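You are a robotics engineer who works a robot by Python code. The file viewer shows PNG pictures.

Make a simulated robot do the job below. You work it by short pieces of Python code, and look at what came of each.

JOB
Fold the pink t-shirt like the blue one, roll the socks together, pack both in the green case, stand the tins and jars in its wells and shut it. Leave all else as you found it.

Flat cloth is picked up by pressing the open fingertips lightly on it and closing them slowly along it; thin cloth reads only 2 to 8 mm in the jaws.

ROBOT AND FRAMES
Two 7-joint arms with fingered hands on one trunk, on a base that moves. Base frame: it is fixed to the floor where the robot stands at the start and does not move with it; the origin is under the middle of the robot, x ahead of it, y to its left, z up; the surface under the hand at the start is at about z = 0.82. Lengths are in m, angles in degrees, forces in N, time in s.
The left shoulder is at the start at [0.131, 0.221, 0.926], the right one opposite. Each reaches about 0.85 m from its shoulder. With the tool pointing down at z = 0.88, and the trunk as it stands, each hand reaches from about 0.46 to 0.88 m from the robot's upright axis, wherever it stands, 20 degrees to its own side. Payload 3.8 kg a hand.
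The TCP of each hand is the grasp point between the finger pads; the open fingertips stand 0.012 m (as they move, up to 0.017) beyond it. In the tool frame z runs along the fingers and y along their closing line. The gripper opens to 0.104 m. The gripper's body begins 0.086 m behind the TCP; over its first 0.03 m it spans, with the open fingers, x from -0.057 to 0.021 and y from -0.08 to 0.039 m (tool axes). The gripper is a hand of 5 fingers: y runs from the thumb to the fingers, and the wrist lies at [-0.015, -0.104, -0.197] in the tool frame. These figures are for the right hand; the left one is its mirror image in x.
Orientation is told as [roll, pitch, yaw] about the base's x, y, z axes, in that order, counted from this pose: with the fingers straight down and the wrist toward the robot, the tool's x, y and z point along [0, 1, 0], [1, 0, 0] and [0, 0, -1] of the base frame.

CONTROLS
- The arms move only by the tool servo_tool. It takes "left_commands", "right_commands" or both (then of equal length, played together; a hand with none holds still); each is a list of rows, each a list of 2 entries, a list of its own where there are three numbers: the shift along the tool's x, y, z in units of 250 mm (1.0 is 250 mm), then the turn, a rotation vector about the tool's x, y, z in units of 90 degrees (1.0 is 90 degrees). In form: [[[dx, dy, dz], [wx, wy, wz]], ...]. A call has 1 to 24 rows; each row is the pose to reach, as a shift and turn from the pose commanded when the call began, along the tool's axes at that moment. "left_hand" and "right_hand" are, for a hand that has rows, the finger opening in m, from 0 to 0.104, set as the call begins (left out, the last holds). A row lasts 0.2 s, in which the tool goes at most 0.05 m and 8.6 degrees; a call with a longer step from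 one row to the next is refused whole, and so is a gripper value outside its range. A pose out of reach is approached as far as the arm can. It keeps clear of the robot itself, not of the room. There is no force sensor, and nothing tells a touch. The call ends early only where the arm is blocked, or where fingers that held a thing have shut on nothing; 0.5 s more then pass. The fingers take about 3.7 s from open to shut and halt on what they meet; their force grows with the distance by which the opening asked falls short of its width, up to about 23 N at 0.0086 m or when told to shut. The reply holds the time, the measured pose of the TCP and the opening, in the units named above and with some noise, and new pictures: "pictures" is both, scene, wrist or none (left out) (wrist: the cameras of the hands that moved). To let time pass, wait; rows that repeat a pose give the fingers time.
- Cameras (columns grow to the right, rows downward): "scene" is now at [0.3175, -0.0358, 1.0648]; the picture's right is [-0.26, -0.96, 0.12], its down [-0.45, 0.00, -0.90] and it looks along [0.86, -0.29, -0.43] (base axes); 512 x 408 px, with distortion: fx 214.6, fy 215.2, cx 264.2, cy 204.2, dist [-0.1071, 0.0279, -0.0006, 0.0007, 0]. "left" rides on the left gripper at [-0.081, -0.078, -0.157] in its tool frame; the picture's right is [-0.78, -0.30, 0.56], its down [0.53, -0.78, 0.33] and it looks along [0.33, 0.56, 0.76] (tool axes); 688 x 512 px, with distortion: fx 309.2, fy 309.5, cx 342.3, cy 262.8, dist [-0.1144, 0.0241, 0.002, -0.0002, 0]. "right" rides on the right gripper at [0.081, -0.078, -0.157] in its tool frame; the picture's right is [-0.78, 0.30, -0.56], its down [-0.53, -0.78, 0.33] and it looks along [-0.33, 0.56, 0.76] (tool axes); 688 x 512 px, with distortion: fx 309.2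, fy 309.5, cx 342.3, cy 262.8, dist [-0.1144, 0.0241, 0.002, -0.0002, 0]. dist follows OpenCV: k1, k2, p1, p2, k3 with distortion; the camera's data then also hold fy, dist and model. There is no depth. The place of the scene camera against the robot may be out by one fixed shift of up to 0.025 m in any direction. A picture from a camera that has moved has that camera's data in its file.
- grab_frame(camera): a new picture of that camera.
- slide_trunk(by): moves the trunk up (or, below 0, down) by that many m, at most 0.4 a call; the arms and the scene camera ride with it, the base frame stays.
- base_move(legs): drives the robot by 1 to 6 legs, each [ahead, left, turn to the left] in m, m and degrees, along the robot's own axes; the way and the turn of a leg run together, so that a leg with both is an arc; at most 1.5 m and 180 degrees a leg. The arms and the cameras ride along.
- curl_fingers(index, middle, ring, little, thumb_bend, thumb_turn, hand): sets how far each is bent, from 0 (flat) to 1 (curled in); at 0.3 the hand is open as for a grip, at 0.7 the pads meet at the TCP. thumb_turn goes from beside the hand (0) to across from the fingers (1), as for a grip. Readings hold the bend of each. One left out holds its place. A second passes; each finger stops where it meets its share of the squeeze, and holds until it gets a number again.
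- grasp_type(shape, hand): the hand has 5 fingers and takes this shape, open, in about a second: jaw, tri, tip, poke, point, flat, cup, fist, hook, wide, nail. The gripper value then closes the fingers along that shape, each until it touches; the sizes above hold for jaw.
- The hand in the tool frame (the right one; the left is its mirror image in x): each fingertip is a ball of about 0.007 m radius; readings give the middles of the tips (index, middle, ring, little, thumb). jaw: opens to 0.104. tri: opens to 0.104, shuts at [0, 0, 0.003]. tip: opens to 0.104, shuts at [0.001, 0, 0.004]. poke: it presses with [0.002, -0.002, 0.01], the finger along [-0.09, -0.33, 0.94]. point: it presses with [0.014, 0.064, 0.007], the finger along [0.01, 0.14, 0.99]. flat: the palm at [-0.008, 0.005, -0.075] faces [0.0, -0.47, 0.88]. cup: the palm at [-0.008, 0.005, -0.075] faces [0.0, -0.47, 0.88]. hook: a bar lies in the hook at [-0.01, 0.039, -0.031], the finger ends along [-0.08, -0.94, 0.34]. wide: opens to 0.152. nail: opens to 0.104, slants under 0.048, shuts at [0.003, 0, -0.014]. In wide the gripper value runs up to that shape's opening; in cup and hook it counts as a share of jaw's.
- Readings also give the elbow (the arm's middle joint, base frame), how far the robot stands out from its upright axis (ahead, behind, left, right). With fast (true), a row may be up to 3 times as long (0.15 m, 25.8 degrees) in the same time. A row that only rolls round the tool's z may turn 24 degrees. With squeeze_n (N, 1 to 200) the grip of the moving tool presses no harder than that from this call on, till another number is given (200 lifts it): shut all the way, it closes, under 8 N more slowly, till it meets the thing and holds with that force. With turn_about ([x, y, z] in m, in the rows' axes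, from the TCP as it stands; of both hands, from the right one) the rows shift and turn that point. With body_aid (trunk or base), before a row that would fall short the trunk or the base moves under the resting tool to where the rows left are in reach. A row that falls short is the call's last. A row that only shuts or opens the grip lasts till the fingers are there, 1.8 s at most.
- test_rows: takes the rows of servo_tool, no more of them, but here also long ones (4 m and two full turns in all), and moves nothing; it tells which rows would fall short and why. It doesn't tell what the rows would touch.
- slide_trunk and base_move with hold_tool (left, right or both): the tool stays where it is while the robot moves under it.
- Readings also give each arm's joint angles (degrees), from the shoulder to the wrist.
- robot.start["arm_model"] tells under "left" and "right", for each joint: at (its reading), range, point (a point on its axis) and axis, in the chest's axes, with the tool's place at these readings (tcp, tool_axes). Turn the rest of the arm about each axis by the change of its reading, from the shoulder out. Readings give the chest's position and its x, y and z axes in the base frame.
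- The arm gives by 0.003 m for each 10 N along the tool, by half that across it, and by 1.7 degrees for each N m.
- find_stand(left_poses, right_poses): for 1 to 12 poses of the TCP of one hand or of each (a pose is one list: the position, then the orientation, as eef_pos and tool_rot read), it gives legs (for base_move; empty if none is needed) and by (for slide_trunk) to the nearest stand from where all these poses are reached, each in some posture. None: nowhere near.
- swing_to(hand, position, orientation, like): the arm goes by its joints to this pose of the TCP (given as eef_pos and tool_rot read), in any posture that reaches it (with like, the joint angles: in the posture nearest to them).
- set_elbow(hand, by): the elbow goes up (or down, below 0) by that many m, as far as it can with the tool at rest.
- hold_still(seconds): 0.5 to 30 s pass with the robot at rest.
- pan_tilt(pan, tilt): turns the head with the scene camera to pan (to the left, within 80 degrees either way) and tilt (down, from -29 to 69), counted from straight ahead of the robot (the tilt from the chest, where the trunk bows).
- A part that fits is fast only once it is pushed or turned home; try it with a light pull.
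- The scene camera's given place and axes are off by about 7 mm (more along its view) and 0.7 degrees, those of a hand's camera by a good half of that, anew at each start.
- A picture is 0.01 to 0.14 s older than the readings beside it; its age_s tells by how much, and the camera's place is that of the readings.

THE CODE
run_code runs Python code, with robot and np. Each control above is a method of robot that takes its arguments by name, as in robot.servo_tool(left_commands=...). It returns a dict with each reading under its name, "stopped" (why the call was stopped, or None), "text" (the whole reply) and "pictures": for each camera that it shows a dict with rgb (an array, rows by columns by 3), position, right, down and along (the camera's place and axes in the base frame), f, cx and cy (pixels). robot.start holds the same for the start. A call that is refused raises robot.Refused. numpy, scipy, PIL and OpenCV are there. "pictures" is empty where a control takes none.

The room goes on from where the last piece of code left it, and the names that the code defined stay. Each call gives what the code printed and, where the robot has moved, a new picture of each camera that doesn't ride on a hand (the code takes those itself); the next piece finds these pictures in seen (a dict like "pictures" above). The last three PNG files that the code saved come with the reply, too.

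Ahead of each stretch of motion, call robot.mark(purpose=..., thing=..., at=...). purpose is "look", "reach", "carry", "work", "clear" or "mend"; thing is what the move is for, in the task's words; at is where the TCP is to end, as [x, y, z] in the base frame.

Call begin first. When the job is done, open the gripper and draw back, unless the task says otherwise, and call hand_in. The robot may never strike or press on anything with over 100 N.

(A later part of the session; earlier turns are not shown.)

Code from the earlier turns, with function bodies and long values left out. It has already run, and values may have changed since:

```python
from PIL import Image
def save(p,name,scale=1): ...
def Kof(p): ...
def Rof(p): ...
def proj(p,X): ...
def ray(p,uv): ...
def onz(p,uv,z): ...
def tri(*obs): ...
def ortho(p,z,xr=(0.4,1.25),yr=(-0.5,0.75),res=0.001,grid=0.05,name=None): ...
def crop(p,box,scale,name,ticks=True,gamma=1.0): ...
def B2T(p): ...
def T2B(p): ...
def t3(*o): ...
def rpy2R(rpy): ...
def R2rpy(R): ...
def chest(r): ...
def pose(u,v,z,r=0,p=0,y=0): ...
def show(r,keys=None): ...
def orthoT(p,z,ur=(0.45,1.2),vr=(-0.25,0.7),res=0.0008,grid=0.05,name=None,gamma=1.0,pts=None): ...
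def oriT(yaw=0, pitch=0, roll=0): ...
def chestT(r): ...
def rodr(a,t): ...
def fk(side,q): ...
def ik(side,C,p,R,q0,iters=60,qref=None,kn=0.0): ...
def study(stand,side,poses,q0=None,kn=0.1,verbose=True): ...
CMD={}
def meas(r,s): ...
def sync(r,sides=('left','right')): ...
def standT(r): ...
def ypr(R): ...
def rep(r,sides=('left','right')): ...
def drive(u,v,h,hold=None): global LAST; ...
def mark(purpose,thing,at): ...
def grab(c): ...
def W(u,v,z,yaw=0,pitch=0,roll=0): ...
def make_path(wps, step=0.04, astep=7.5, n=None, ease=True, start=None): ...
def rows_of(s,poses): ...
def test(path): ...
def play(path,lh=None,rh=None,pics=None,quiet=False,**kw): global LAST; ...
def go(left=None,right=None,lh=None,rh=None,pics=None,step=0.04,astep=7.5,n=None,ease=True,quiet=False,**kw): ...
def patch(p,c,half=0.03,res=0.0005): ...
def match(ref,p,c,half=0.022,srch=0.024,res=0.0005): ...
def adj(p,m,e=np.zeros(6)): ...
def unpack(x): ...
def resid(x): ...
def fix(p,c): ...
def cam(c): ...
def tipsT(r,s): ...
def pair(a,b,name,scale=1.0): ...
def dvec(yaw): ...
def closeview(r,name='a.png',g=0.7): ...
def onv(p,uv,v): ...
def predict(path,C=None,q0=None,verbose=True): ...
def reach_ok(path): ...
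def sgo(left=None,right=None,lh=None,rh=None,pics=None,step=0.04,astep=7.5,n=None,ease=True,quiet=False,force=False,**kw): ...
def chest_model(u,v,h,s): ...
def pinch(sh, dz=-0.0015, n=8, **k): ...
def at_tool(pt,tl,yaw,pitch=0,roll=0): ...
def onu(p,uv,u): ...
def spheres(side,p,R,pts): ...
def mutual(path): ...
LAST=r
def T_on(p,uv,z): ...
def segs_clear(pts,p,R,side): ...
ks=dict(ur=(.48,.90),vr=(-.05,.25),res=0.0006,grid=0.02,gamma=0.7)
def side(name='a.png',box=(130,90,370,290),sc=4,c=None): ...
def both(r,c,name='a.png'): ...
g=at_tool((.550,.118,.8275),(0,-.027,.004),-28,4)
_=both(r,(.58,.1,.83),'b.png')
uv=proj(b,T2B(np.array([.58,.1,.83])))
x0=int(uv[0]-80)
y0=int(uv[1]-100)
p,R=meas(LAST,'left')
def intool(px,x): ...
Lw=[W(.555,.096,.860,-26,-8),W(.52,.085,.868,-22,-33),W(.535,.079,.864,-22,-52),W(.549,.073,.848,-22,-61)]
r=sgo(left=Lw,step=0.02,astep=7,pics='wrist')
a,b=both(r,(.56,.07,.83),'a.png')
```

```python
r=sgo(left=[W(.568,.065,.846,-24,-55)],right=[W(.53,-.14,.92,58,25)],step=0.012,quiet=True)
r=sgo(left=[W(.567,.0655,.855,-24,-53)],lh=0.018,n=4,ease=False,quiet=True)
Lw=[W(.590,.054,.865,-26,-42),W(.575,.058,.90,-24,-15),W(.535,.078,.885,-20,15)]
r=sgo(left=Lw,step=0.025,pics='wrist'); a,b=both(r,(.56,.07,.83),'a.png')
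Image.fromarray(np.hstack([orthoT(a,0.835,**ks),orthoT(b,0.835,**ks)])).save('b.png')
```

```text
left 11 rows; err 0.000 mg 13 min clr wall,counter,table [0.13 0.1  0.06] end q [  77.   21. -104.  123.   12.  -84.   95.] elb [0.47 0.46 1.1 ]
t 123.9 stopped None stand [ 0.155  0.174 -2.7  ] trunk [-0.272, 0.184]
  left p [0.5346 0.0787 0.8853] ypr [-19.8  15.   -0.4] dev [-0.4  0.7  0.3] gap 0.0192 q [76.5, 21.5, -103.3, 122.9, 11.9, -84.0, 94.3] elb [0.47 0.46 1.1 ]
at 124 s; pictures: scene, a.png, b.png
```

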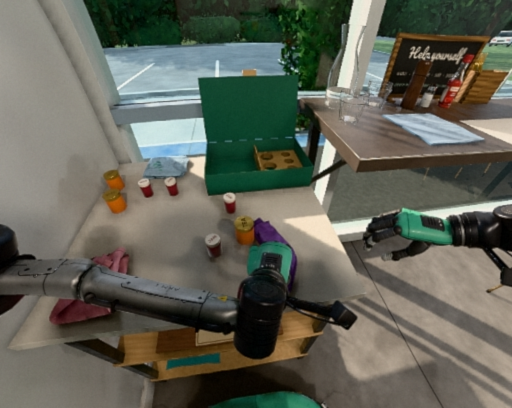

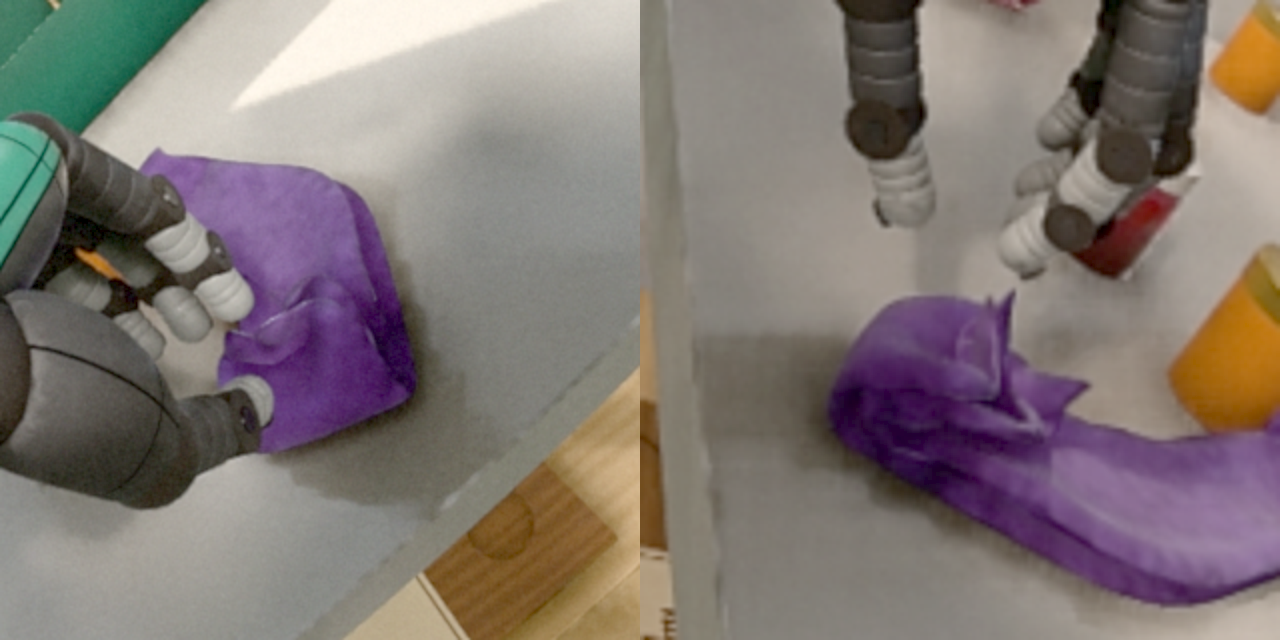

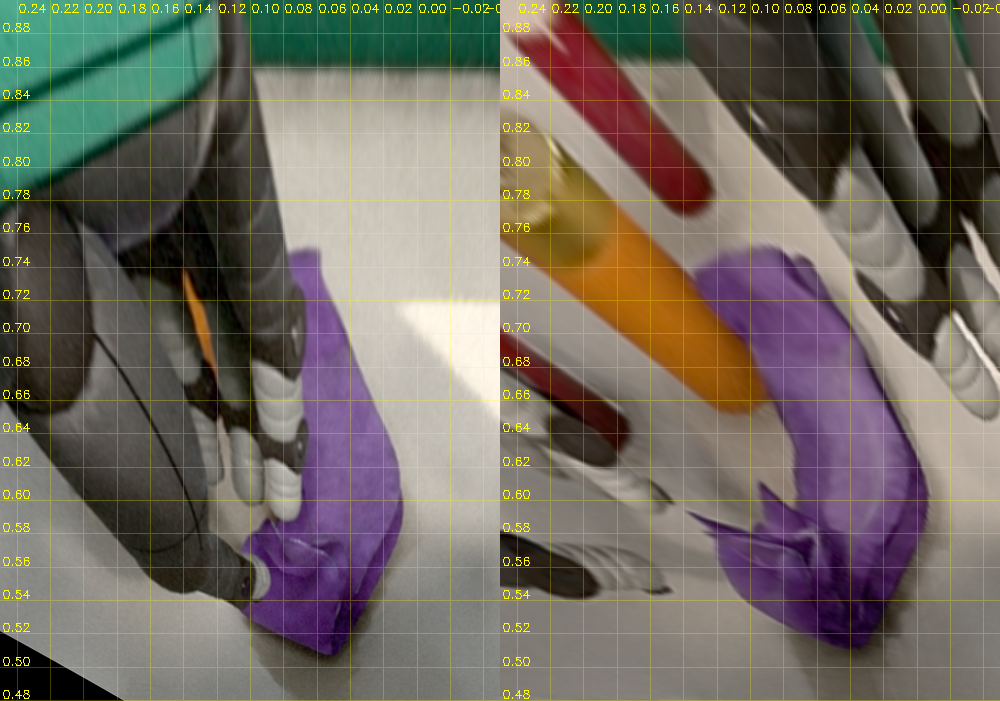

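```python
def grip_roll(E,yaw,pitch=35,op=0.03,adv=0.018,zf=0.838,n=8,view='a.png'):
    # E: middle of the roll's near edge on the table. thumb lands just before it, then the hand closes
    d=dvec(yaw); th=np.array([E[0],E[1],0.8285])-0.011*d
    g=at_tool(th,(0,-(op/2+.0075),.004),yaw,pitch)
    sgo(left=[(g[0]+[0,0,.02]-0.006*d,g[1]),g],lh=op,step=0.016,astep=7,quiet=True)
    e=np.array([th[0],th[1],zf])+adv*d; e=at_tool(e,(0,-.004,.004),yaw,pitch)[0]
    k=op/0.028/0.2
    path={'left':[(g[0]+(e-g[0])*min(1,(i+1.5)/k),g[1]) for i in range(n)]}
    r=play(path,lh=0.0,pics='wrist'); print(tipsT(r,'left').round(3)[[0,1,4]].tolist())
    return both(r,(E[0]+.03,E[1],.83),view)
mark('work','socks',(.535,.077,.84))
a,b=grip_roll((.522,.083),-25,35,0.03,0.024,0.838)
```

```text
t 128.1 stopped None stand [ 0.155  0.174 -2.7  ] trunk [-0.272, 0.184]
  left p [0.5336 0.0778 0.8437] ypr [-25.1  35.    0.2] dev [-1.1  0.7  0.1] gap 0.0 q [71.2, 21.2, -118.9, 118.5, -23.3, -82.4, 107.1] elb [0.46 0.46 1.07]
[[0.535, 0.07, 0.842], [0.541, 0.083, 0.841], [0.53, 0.079, 0.836]]
at 128 s; pictures: scene, a.png
```

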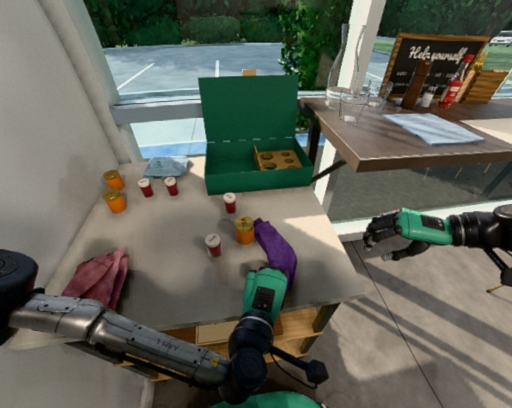

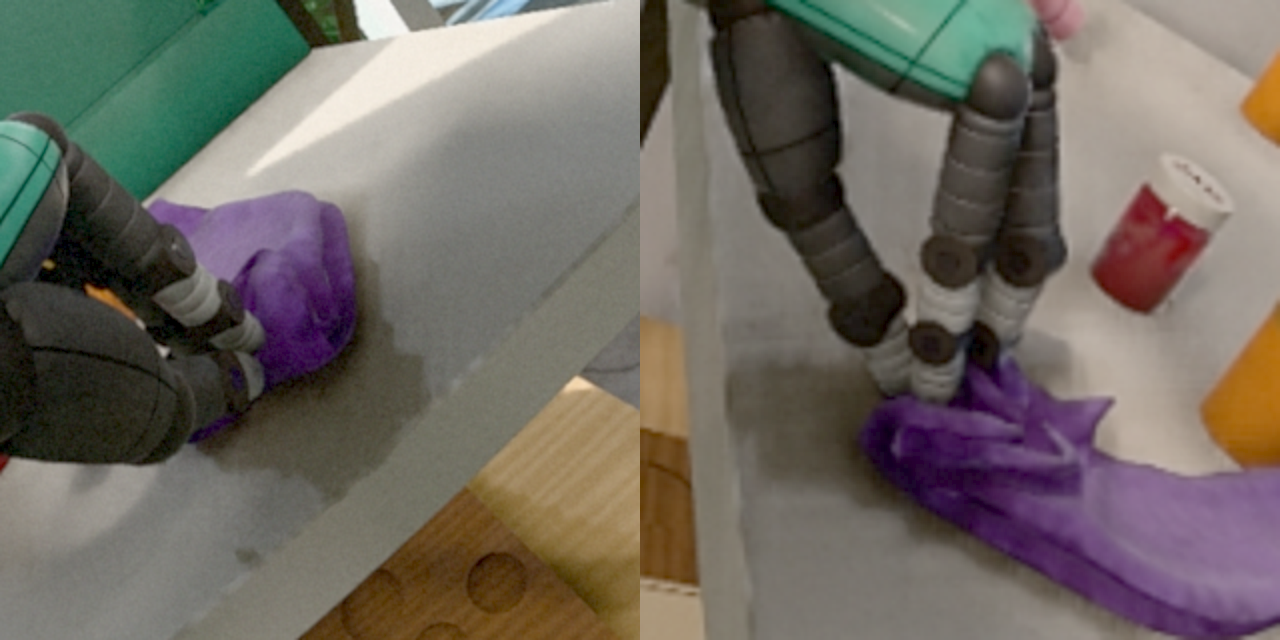

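```python
mark('mend','socks',(.54,.075,.86))
r=sgo(left=[W(.535,.077,.858,-25,25),W(.538,.076,.866,-25,12)],lh=0.036,n=7,ease=False,pics='wrist',quiet=True)
a,b=both(r,(.55,.07,.83),'a.png')
kr=dict(ur=(.47,.70),vr=(-.03,.17),res=0.0004,grid=0.02,gamma=0.6)
Image.fromarray(np.hstack([orthoT(a,0.828,**kr),orthoT(b,0.828,**kr)])).save('b.png')
```

```text
at 130 s; pictures: scene, a.png, b.png
```

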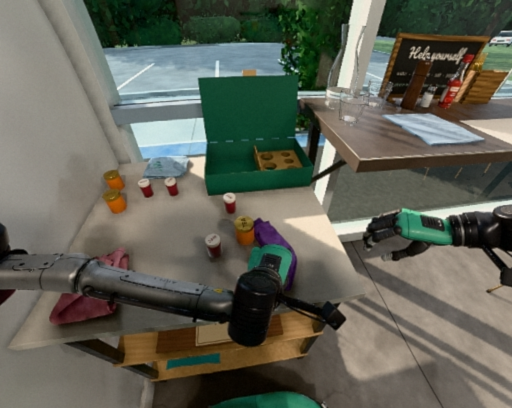

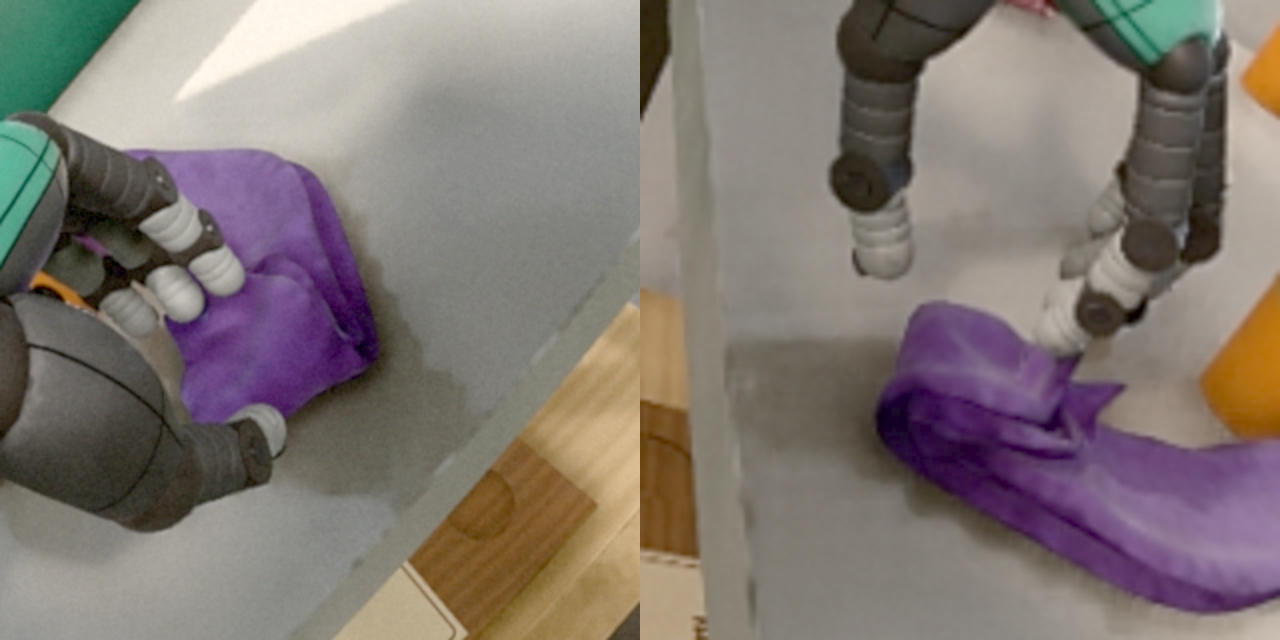

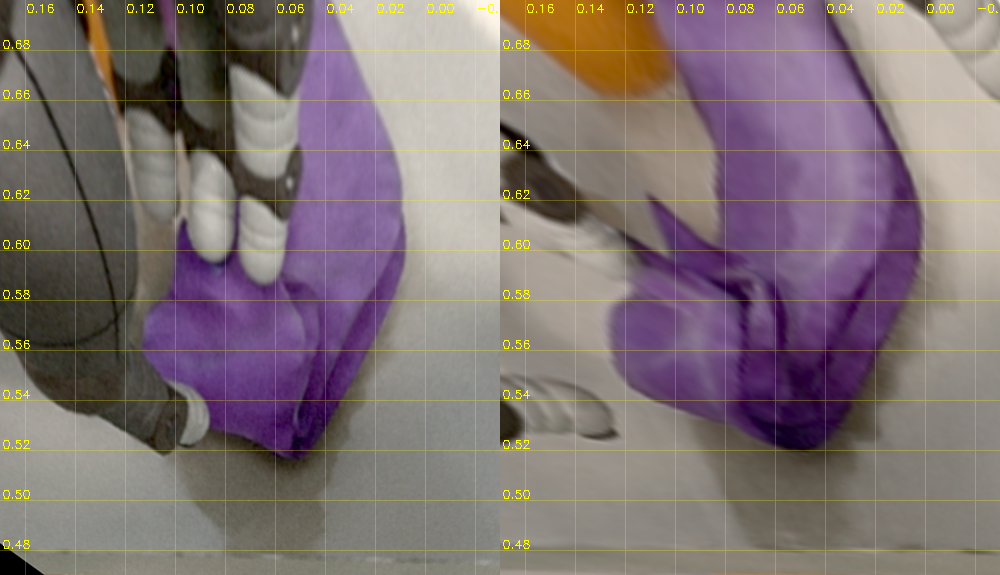

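```python
def grip_roll(E,yaw,pitch=8,op=0.036,sh=0.012,zt=0.8275,gap=0.011,p1=None,view='a.png',**k):
    d=dvec(yaw); th=np.array([E[0],E[1],zt])-gap*d; p1=pitch if p1 is None else p1
    g=at_tool(th,(0,-(op/2+.0075),.004),yaw,pitch)
    r=sgo(left=[(g[0]+[0,0,.018]-0.003*d,g[1]),g],lh=op,step=0.016,astep=7,quiet=True); print('dev',((meas(r,'left')[0]-g[0])*1000).round(1))
    e=th+(op/2+sh-0.003)*d; e=at_tool(e,(0,-.0105,.004),yaw,p1)
    kk=op/0.028/0.2; n=int(np.ceil(kk))+2
    path={'left':[(g[0]+(e[0]-g[0])*min(1,(i+1.5)/kk),oriT(yaw,pitch+(p1-pitch)*min(1,(i+1.5)/kk))) for i in range(n)]}
    r=play(path,lh=0.0,pics='wrist',**k); print(tipsT(r,'left').round(3)[[0,1,4]].tolist(),r['left_fingertips'][0],r['left_fingertips'][4])
    return both(r,(E[0]+.03,E[1],.83),view)
mark('work','socks',(.552,.067,.835))
a,b=grip_roll((.531,.077),-24,8,0.036,0.010)
```

```text
dev [-0.6  0.2  0.9]
t 133.4 stopped None stand [ 0.155  0.174 -2.7  ] trunk [-0.272, 0.184]
  left p [0.5523 0.0666 0.8368] ypr [-24.2   8.5  -0.1] dev [-0.4 -0.7  3.9] gap 0.0 q [77.2, 19.2, -106.0, 112.4, 18.3, -71.7, 90.3] elb [0.47 0.45 1.1 ]
[[0.557, 0.06, 0.832], [0.562, 0.074, 0.834], [0.542, 0.071, 0.831]] [-0.0045, 0.0061, 0.0056] [0.0001, -0.0116, 0.004]
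at 133 s; pictures: scene, a.png
```

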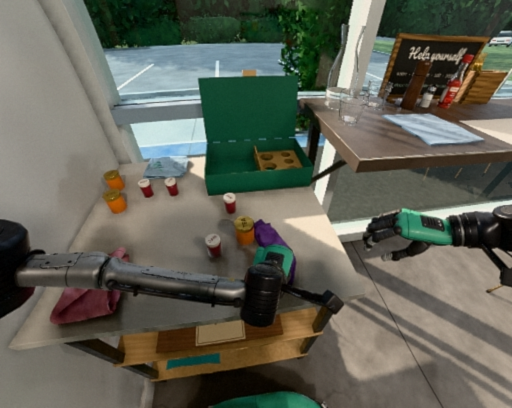

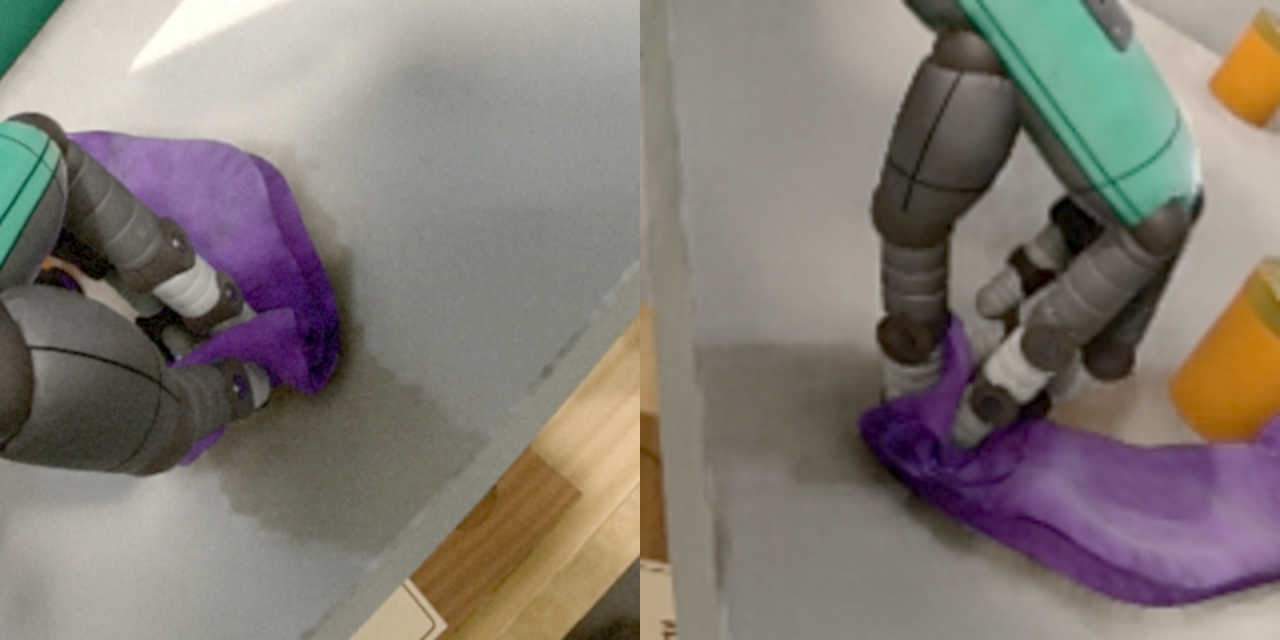

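```python
def flip(N,yaw0,yaw1,h=0.868,adv=0.036,zend=0.85,pend=-57,view='a.png'):
    # N: where the roll's near edge is to come; the hold rises over it, then goes forward
    d=dvec(yaw1); p0=CMD['left'][0]; N=np.array([N[0],N[1],0])
    m=(p0+N)/2; pit0=ypr(CMD['left'][1])[1]
    Lw=[W(m[0],m[1],p0[2]+0.7*(h-p0[2]),(2*yaw0+yaw1)/3,pit0-16),W(N[0],N[1],h,(yaw0+2*yaw1)/3,-30),W(*(N+0.55*adv*d)[:2],h-0.004,yaw1,pend+8),W(*(N+adv*d)[:2],zend,yaw1,pend)]
    print('mutual',mutual(make_path({'left':Lw})).min())
    r=sgo(left=Lw,step=0.02,astep=7.5,pics='wrist'); return both(r,(N[0]+.03,N[1],.83),view)
a,b=flip((.524,.050),-24,-14,0.868,0.036,0.85,-56)
```

```text
mutual 0.06
left 10 rows; err 0.000 mg 7 min clr wall,counter,table [0.15 0.08 0.05] end q [ 77. -15. -88.  36.  86. -94.  40.] elb [0.46 0.28 1.11]
t 136.3 stopped None stand [ 0.155  0.174 -2.7  ] trunk [-0.272, 0.184]
  left p [0.5593 0.0416 0.8503] ypr [-14.3 -55.8  -0.3] dev [0.4 0.3 0.3] gap 0.0 q [76.1, -14.6, -85.5, 37.2, 83.8, -95.0, 40.8] elb [0.46 0.28 1.11]
at 137 s; pictures: scene, a.png
```

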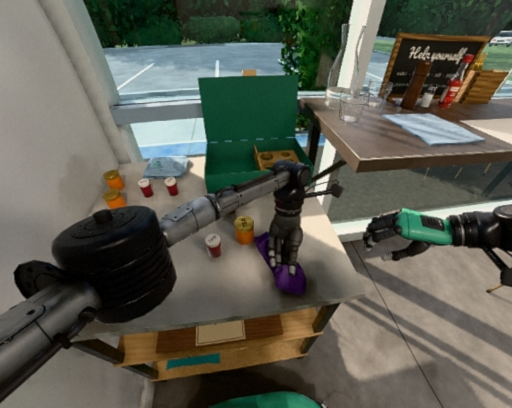

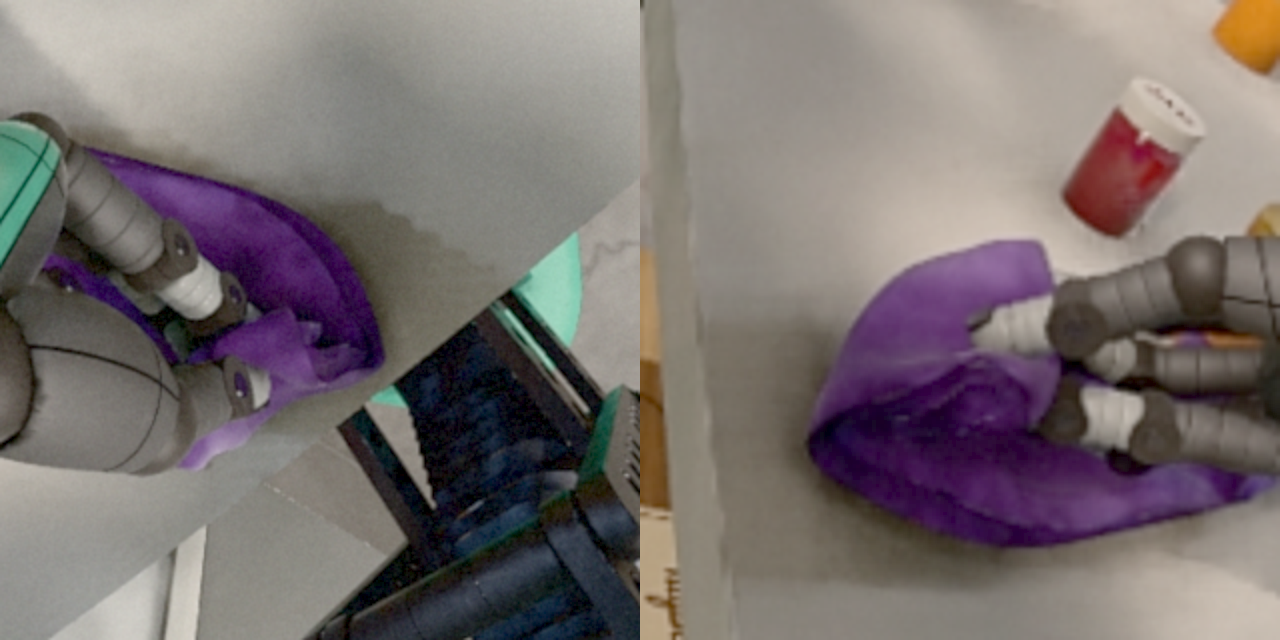

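```python
def release_roll(nxt,op=0.018,out=0.026,lh2=0.036,view='a.png'):
    p,R=CMD['left']; y,pt,_=ypr(R); d=dvec(y)
    sgo(left=[(p+[0,0,.009]-0.001*d,oriT(y,pt+2))],lh=op,n=4,ease=False,quiet=True)
    q=p+out*d+[0,0,.02]; q2=p+0.012*d+[0,0,.05]
    r=sgo(left=[W(*q,y-2,pt+13),W(*q2,y,-15),nxt],step=0.025,pics='wrist',quiet=True); rep(r,['left'])
    a,b=both(r,(p[0],p[1],.83),view)
    Image.fromarray(np.hstack([orthoT(a,0.828,**kr),orthoT(b,0.828,**kr)])).save('b.png'); return a,b
kr=dict(ur=(.47,.72),vr=(-.05,.15),res=0.0004,grid=0.02,gamma=0.6)
a,b=release_roll(W(.535,.042,.885,-3,8))
```

```text
t 140.6 stopped None stand [ 0.155  0.174 -2.7  ] trunk [-0.272, 0.184]
  left p [0.5348 0.0423 0.885 ] ypr [-2.9  8.1 -0.4] dev [-0.2  0.3  0. ] gap 0.0181 q [84.1, 4.7, -104.4, 109.1, 31.4, -94.1, 109.8] elb [0.49 0.38 1.13]
at 141 s; pictures: scene, a.png, b.png
```

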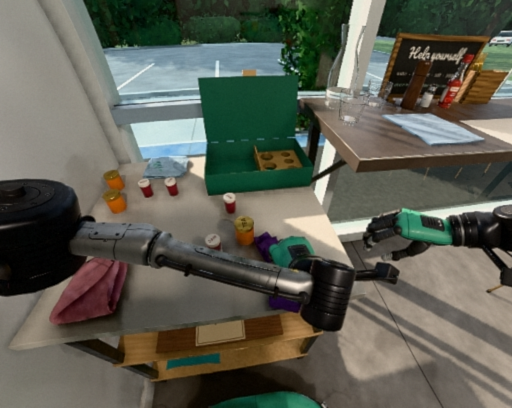

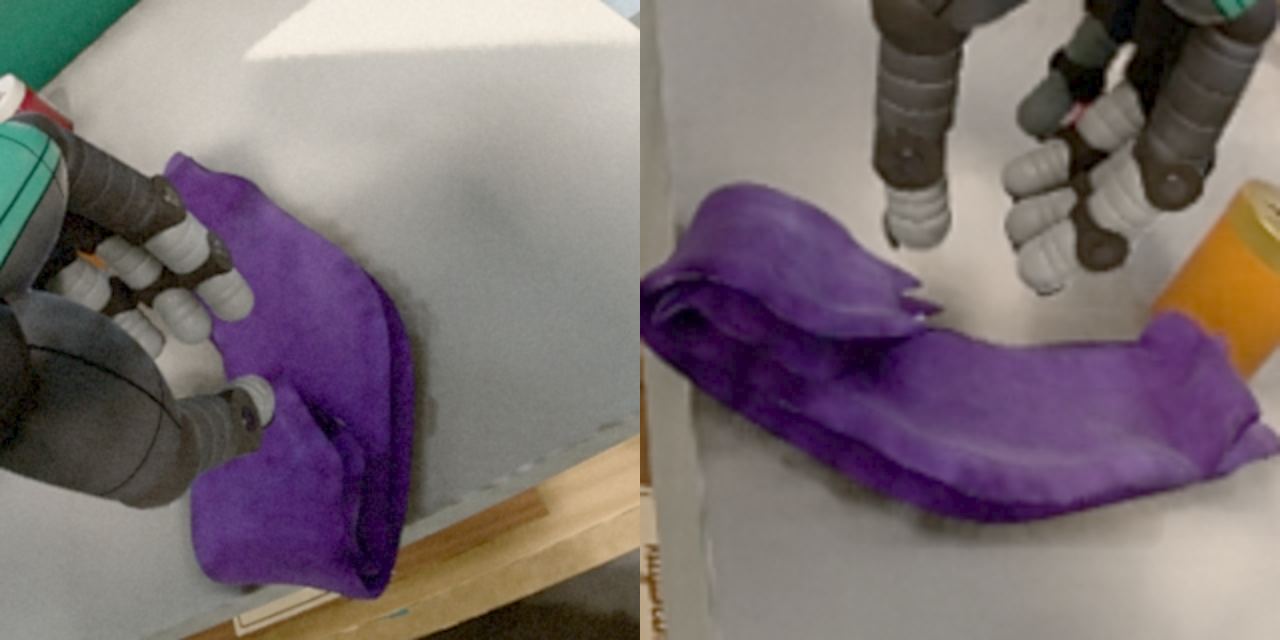

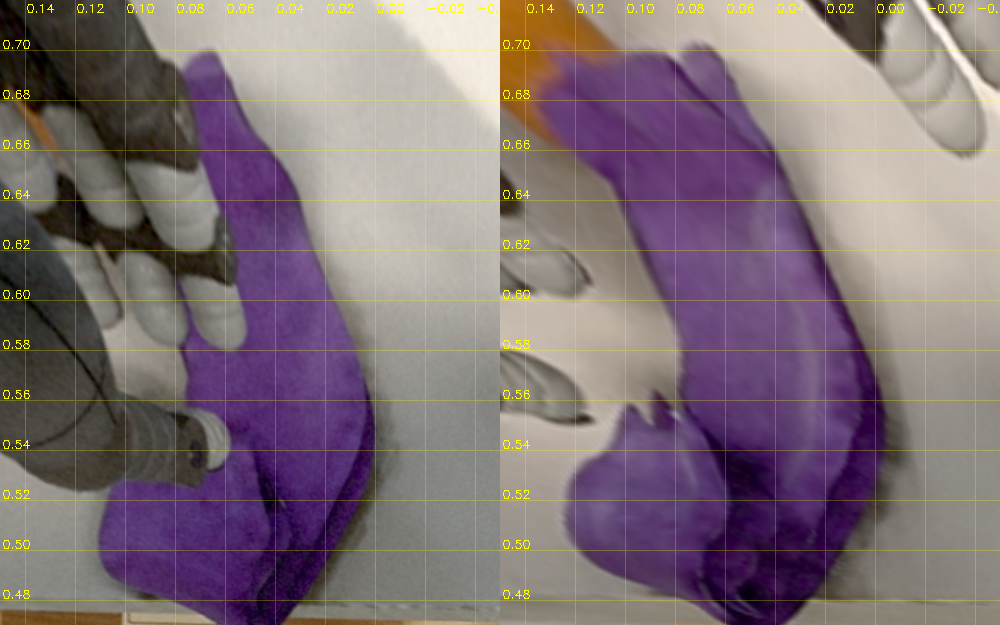

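```python
mark('mend','socks',(.51,.06,.835))
r=sgo(left=[W(.503,.063,.882,-23,10)],lh=0.046,step=0.012,quiet=True)
a,b=grip_roll((.482,.073),-24,9,0.046,0.016,zt=0.829,gap=0.010)
```

```text
dev [ 0.4 -0.1  0.2]
t 145.5 stopped None stand [ 0.155  0.174 -2.7  ] trunk [-0.272, 0.184]
  left p [0.516  0.0586 0.8371] ypr [-23.7   9.4  -0.2] dev [1.4 0.1 2.5] gap 0.0 q [85.0, 13.0, -115.1, 116.1, 19.6, -75.3, 103.2] elb [0.49 0.42 1.13]
[[0.519, 0.05, 0.832], [0.525, 0.067, 0.834], [0.505, 0.063, 0.832]] [-0.007, 0.0053, 0.0057] [-0.0008, -0.0129, 0.0035]
at 146 s; pictures: scene, a.png
```

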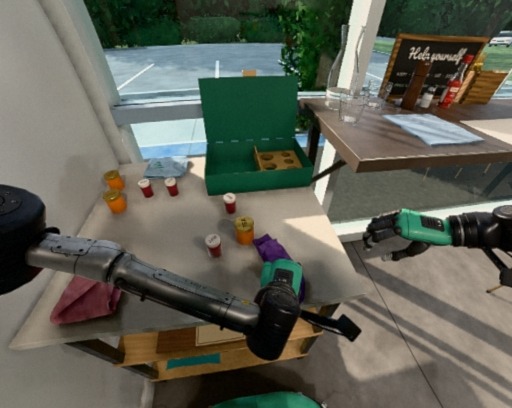

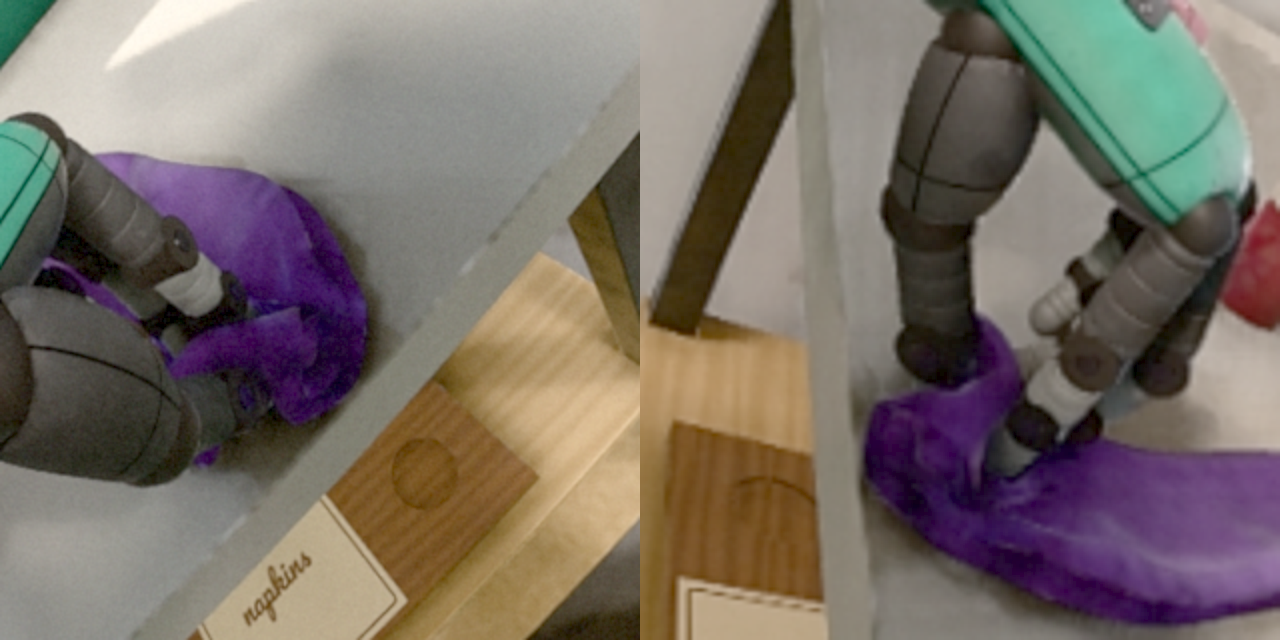

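```python
a,b=flip((.530,.046),-24,-10,0.866,0.036,0.848,-52)
def TT(op): return (0,-(op/2+.0075)-0.003*max(0,1-op/0.03),.004)
def FF(op): return (0,(op/2+.0075)-0.003*max(0,1-op/0.03),.004)
def extract(zt=0.848,zf=0.838,op1=0.035,view='b.png'):
    # thumb stays on the roll, the fingers open out from under it
    p,R=CMD['left']; y,pt,_=ypr(R); th=p+R@np.array(TT(0.004)); z0=th[2]; seq=[]; n=8
    for i in range(n):
        t=min(1,(i+1)/6.5); op=0.004+(op1-0.004)*t; z=z0+(zt-z0)*t
        want=-np.degrees(np.arcsin(min(0.95,(z-zf)/(op+.015))))
        pt=min(want,pt+8.0) if want>pt else pt
        zz=max(z,zf+(op+.015)*np.sin(np.radians(-pt))-0.002)
        seq.append(at_tool([th[0],th[1],zz],TT(op),y,pt))
    path={'left':seq}; assert predict(path,verbose=False) and reach_ok(path)
    r=play(path,lh=op1,pics='wrist'); print(tipsT(r,'left').round(3)[[0,1,4]].tolist())
    return both(r,(p[0],p[1],.83),view)
a,b=extract()
```

```text
mutual 0.06
left 10 rows; err 0.000 mg 12 min clr wall,counter,table [0.17 0.08 0.05] end q [ 80. -11. -94.  44.  92. -88.  48.] elb [0.47 0.3  1.12]
t 148.1 stopped None stand [ 0.155  0.174 -2.7  ] trunk [-0.272, 0.184]
  left p [0.5654 0.0403 0.8481] ypr [-10.6 -51.9  -0.6] dev [-0.1  0.6  0.1] gap 0.0 q [79.4, -10.3, -93.0, 44.8, 90.5, -88.7, 47.8] elb [0.47 0.3  1.12]
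t 150.1 stopped None stand [ 0.155  0.174 -2.7  ] trunk [-0.272, 0.184]
  left p [0.5805 0.0373 0.8469] ypr [ -9.9 -11.6  -0.1] dev [ 0.6  0.1 -0. ] gap 0.0352 q [84.0, 5.9, -101.1, 90.2, 52.6, -74.6, 85.6] elb [0.49 0.38 1.13]
[[0.603, 0.027, 0.838], [0.605, 0.044, 0.838], [0.554, 0.042, 0.849]]
at 150 s; pictures: scene, a.png, b.png
```

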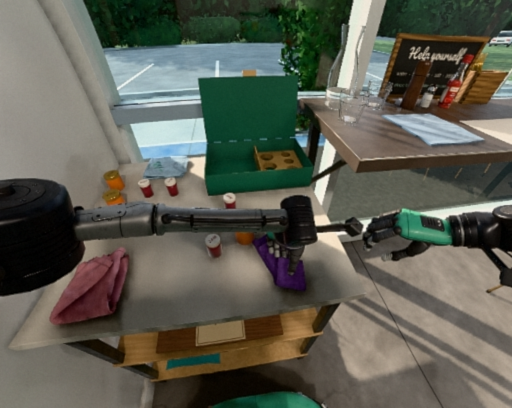

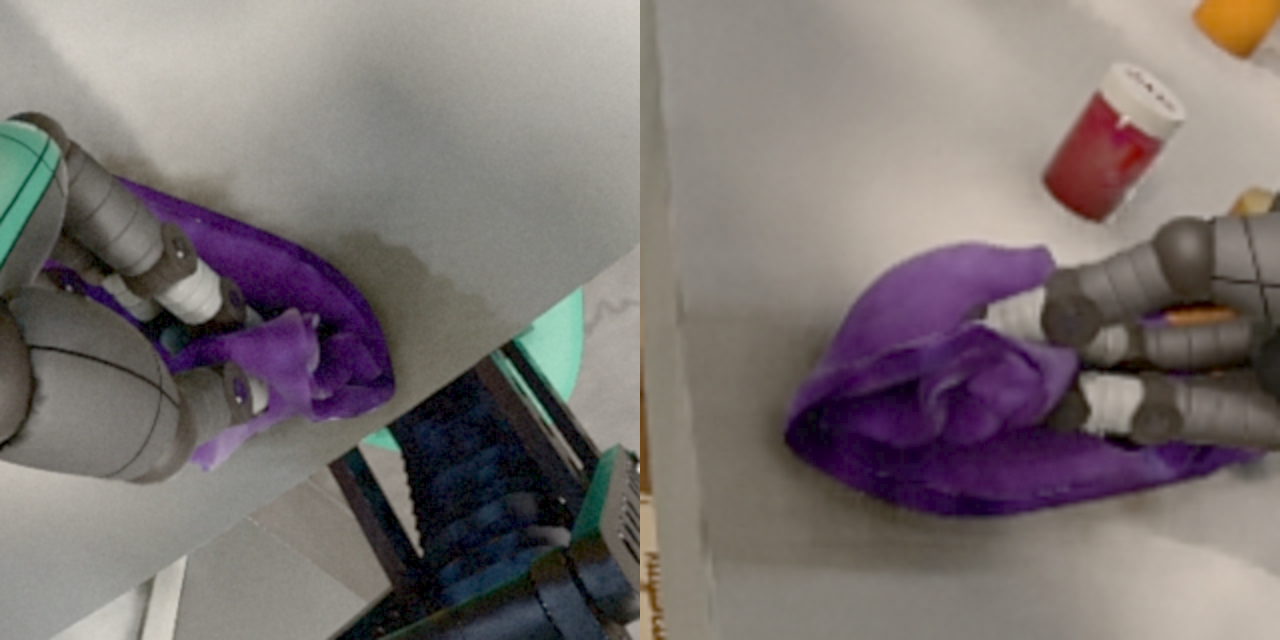

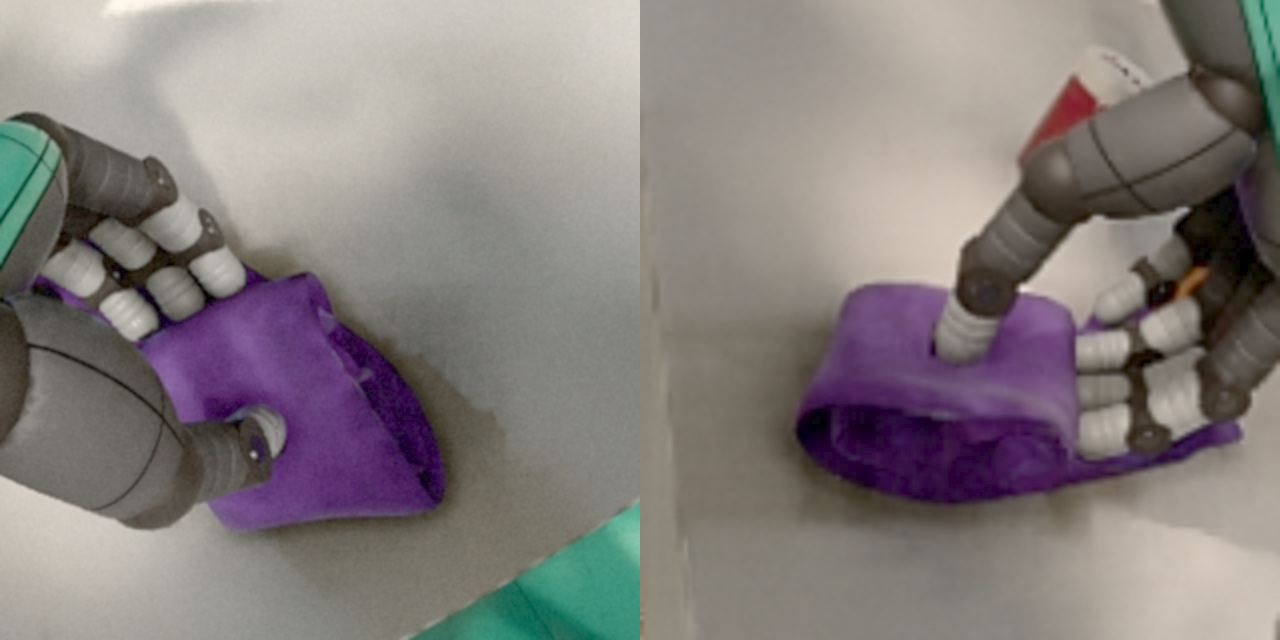

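```python
s=cam('scene')
Image.fromarray(np.hstack([orthoT(a,0.832,**kr),orthoT(b,0.832,**kr),orthoT(s,0.832,**kr)])).save('b.png')
uv=proj(b,T2B(np.array([.5654,.0403,.83]))); x0=int(uv[0]-80); y0=int(uv[1]-100)
def PA(px): return (230+px[0]/2-.25,150+px[1]/2-.25)
def PB(px): return (x0+(px[0]-640)/4-.4,y0+px[1]/4-.4)
print('near right',t3((a,PA((440,500))),(b,PB((798,432)))),'far right top',t3((a,PA((312,275))),(b,PB((1072,425)))),'near left',t3((a,PA((228,525))),(b,PB((850,295)))))
```

```text
near right (array([0.51  , 0.0156, 0.8287]), [0.0018, 0.0018]) far right top (array([0.5712, 0.0002, 0.8624]), [0.002, 0.002]) near left (array([0.5381, 0.0806, 0.8273]), [0.0001, 0.0001])
at 150 s; pictures: b.png
```

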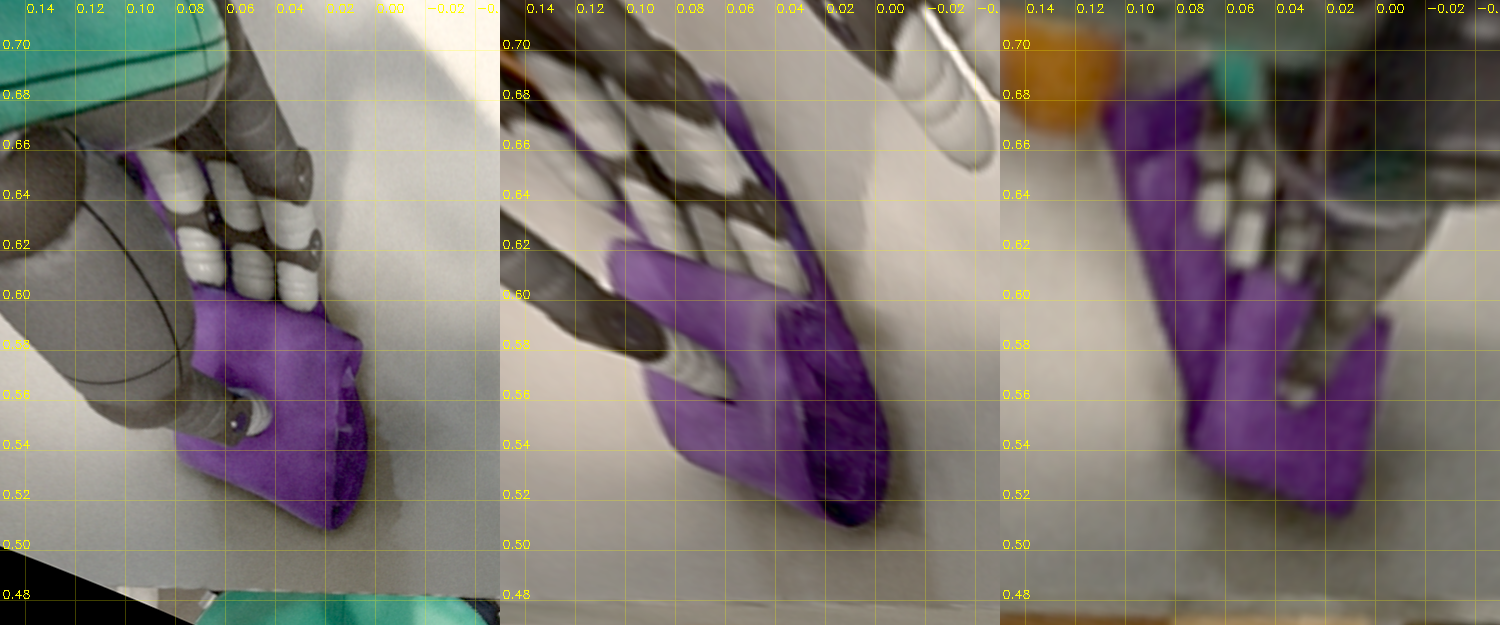

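```python
def hand_pts(side,p,R,op):
    sg=1 if side=='left' else -1; yf=op/2+.0075; P_=[];Rr=[]
    def seg(a_,b_,r0,r1,n=4):
        for t in np.linspace(0,1,n): P_.append(np.array(a_)*(1-t)+np.array(b_)*t); Rr.append(r0*(1-t)+r1*t)
    for xf,dz in [(-.006,0),(.011,0),(.027,-.004),(.043,-.016)]:
        pip=(xf,min(.066,yf*1.0+.011),-.032+dz*.5); mcp=(xf*1.05,.028,-.079+dz*.3)
        seg((xf,yf,.004+dz),pip,.0075,.009); seg(pip,mcp,.009,.011); seg(mcp,(.015+(xf-.018)*.6,-.04,-.135),.012,.018)
    ip=(0,-yf-.005,-.016); tm=(0,-.03-.28*op,-.049)
    seg((0,-yf,.004),ip,.0075,.009); seg(ip,tm,.009,.012); seg(tm,(0,-.04,-.09),.014,.022)
    seg((.015,-.06,-.14),(.015,-.104,-.197),.04,.045); seg((-.081,-.085,-.165),(-.03,-.085,-.165),.028,.012)
    return p+(np.array(P_)*[sg,1,1])@R.T,np.array(Rr)
JARS={'TEA1':(.687,.133,.027,.892),'JAM1':(.648,.222,.02,.881),'JAM2':(.81,.165,.02,.881)}
def jar_clear(path,op,jars=None):
    out={}
    for s,ps in path.items():
        for n,(u,v,rad,top) in (jars or JARS).items():
            m=9
            for p,R in ps:
                c,rr=hand_pts(s,p,R,op); dh=np.maximum(0,np.hypot(c[:,0]-u,c[:,1]-v)-rad); dz=np.maximum(0,c[:,2]-top)
                m=min(m,(np.hypot(dh,dz)-rr).min())
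            out[s[0]+n]=round(float(m),3)
    return out
def gait(E,yaw,zf=0.843,fin=0.047,view='a.png'):
    # fingers come on top beside the thumb, then the thumb steps over to the near edge E
    p,R=CMD['left']; y0,pt0,_=ypr(R); op0=LAST['left_finger_gap']; th=p+R@np.array(TT(op0)); d=dvec(yaw)
    E=np.array([E[0],E[1],0]); F=E+fin*d; dist=max(0.019,float((F-th)@d)); op1=dist-0.015
    # 1: fingers up and back
    n=9; seq=[]
    for i in range(n):
        t=(i+1)/n; op=max(op1,op0-0.0056*(i+0.5)); y=y0+(yaw-y0)*t
        pt=np.interp(t,[0,.22,.45,.7,1],[pt0,pt0+14,pt0+29,14,-2])
        seq.append(at_tool(th,TT(op),y,pt))
    sgo(left=[seq[1],seq[2]],n=3,ease=False,quiet=True) if False else None
    return th,F,op1,seq
p,R=CMD['left']; th=p+R@np.array(TT(0.035)); print(th)
# 1a: rock about the thumb so the fingers rise over the far edge, closing on the way
seq=[at_tool(th,TT(op),y,pt) for op,y,pt in [(.035,-11,-4),(.035,-12,4),(.035,-13,12),(.035,-15,20),(.035,-17,26)]]
r=play({'left':seq},quiet=True)
seq=[at_tool(th+[0,0,dz],TT(op),y,pt) for op,y,pt,dz in [(.028,-18,26,0),(.022,-19,26,0),(.016,-20,22,0),(.010,-20,14,0),(.010,-20,6,0),(.010,-20,-2,0),(.010,-20,-9,0)]]
r=play({'left':seq},lh=0.012,pics='wrist'); print(tipsT(r,'left').round(3)[[0,1,4]].tolist())
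a,b=both(r,(.56,.04,.83),'a.png')
```

```text
[0.555  0.0416 0.848 ]
t 153.4 stopped None stand [ 0.155  0.174 -2.7  ] trunk [-0.272, 0.184]
  left p [0.5695 0.0369 0.8496] ypr [-19.9  -9.3  -0.1] dev [ 0.4  0.4 -0.1] gap 0.0104 q [83.2, 8.7, -100.7, 95.2, 49.1, -71.6, 79.0] elb [0.49 0.4  1.13]
[[0.576, 0.027, 0.845], [0.582, 0.044, 0.845], [0.566, 0.037, 0.851]]
at 154 s; pictures: scene, a.png
```

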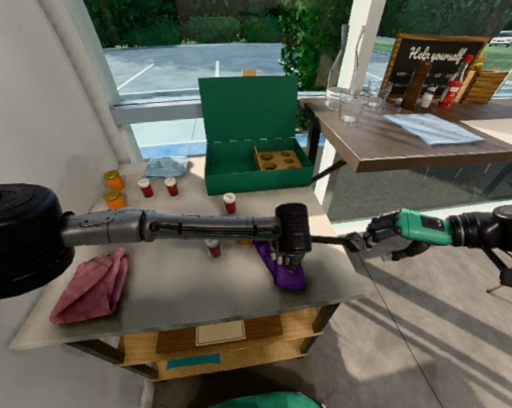

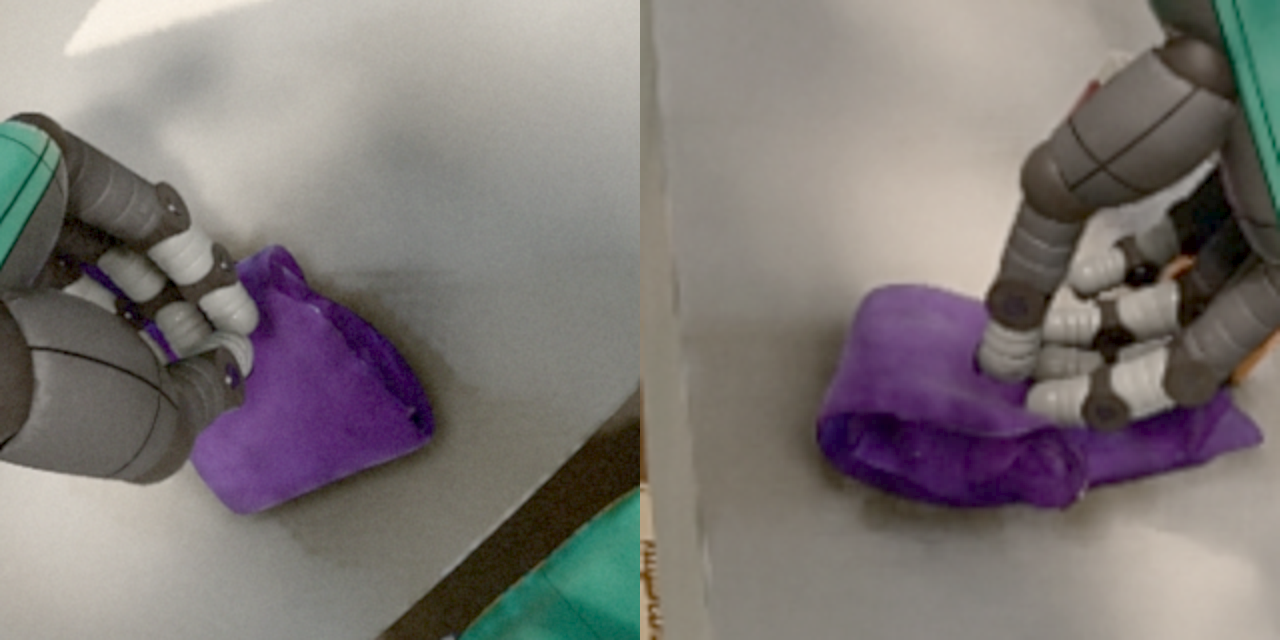

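```python
def step_thumb(F,yaw,op1,zf0=0.845,zf1=0.840,zt=0.829,lift=-22):
    p,R=CMD['left']; y0,pt0,_=ypr(R); op0=LAST['left_finger_gap']; F0=p+R@np.array(FF(op0)); F=np.array([F[0],F[1],zf1])
    pend=np.degrees(np.arcsin((zf1-zt)/(op1+.015))); k=int(np.ceil((op1-op0)/0.0056)); seq=[]; pt=pt0
    for i in range(k):
        t=(i+1)/k; op=min(op1,op0+0.0056*(i+1.3)); pt=max(lift,pt-6)
        seq.append(at_tool(F0+(F-F0)*t,FF(op),y0+(yaw-y0)*t,pt))
    m=int(np.ceil((pend-pt)/7))
    for i in range(m): seq.append(at_tool(F,FF(op1),yaw,pt+(pend-pt)*(i+1)/m))
    path={'left':seq}; print(jar_clear(path,op1)); assert predict(path,verbose=False) and reach_ok(path)
    return play(path,lh=op1,pics='wrist')
def close_on(sh,p1,zt=0.829,**k):
    p,R=CMD['left']; yaw,pitch,_=ypr(R); op=LAST['left_finger_gap']; d=dvec(yaw); th=p+R@np.array(TT(op)); th[2]=zt
    e=at_tool(th+(op/2+sh-0.003)*d,(0,-.0105,.004),yaw,p1)
    kk=op/0.028/0.2; n=int(np.ceil(kk))+2
    path={'left':[(p+(e[0]-p)*min(1,(i+1.5)/kk),oriT(yaw,pitch+(p1-pitch)*min(1,(i+1.5)/kk))) for i in range(n)]}
    r=play(path,lh=0.0,pics='wrist',**k); print(tipsT(r,'left').round(3)[[0,1,4]].tolist(),r['left_fingertips'][0],r['left_fingertips'][4]); return r
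mark('work','socks',(.56,.037,.836))
r=step_thumb((.577,.032),-16,0.050); a,b=both(r,(.56,.04,.83),'a.png')
```

```text
{'lTEA1': 0.055, 'lJAM1': 0.13, 'lJAM2': 0.179}
t 156.8 stopped None stand [ 0.155  0.174 -2.7  ] trunk [-0.272, 0.184]
  left p [0.5453 0.0411 0.8392] ypr [-15.9   9.9  -0.1] dev [-0.3  0.1  0.8] gap 0.05 q [82.3, 8.6, -110.9, 108.1, 22.1, -79.6, 103.7] elb [0.48 0.4  1.12]
at 157 s; pictures: scene, a.png
```

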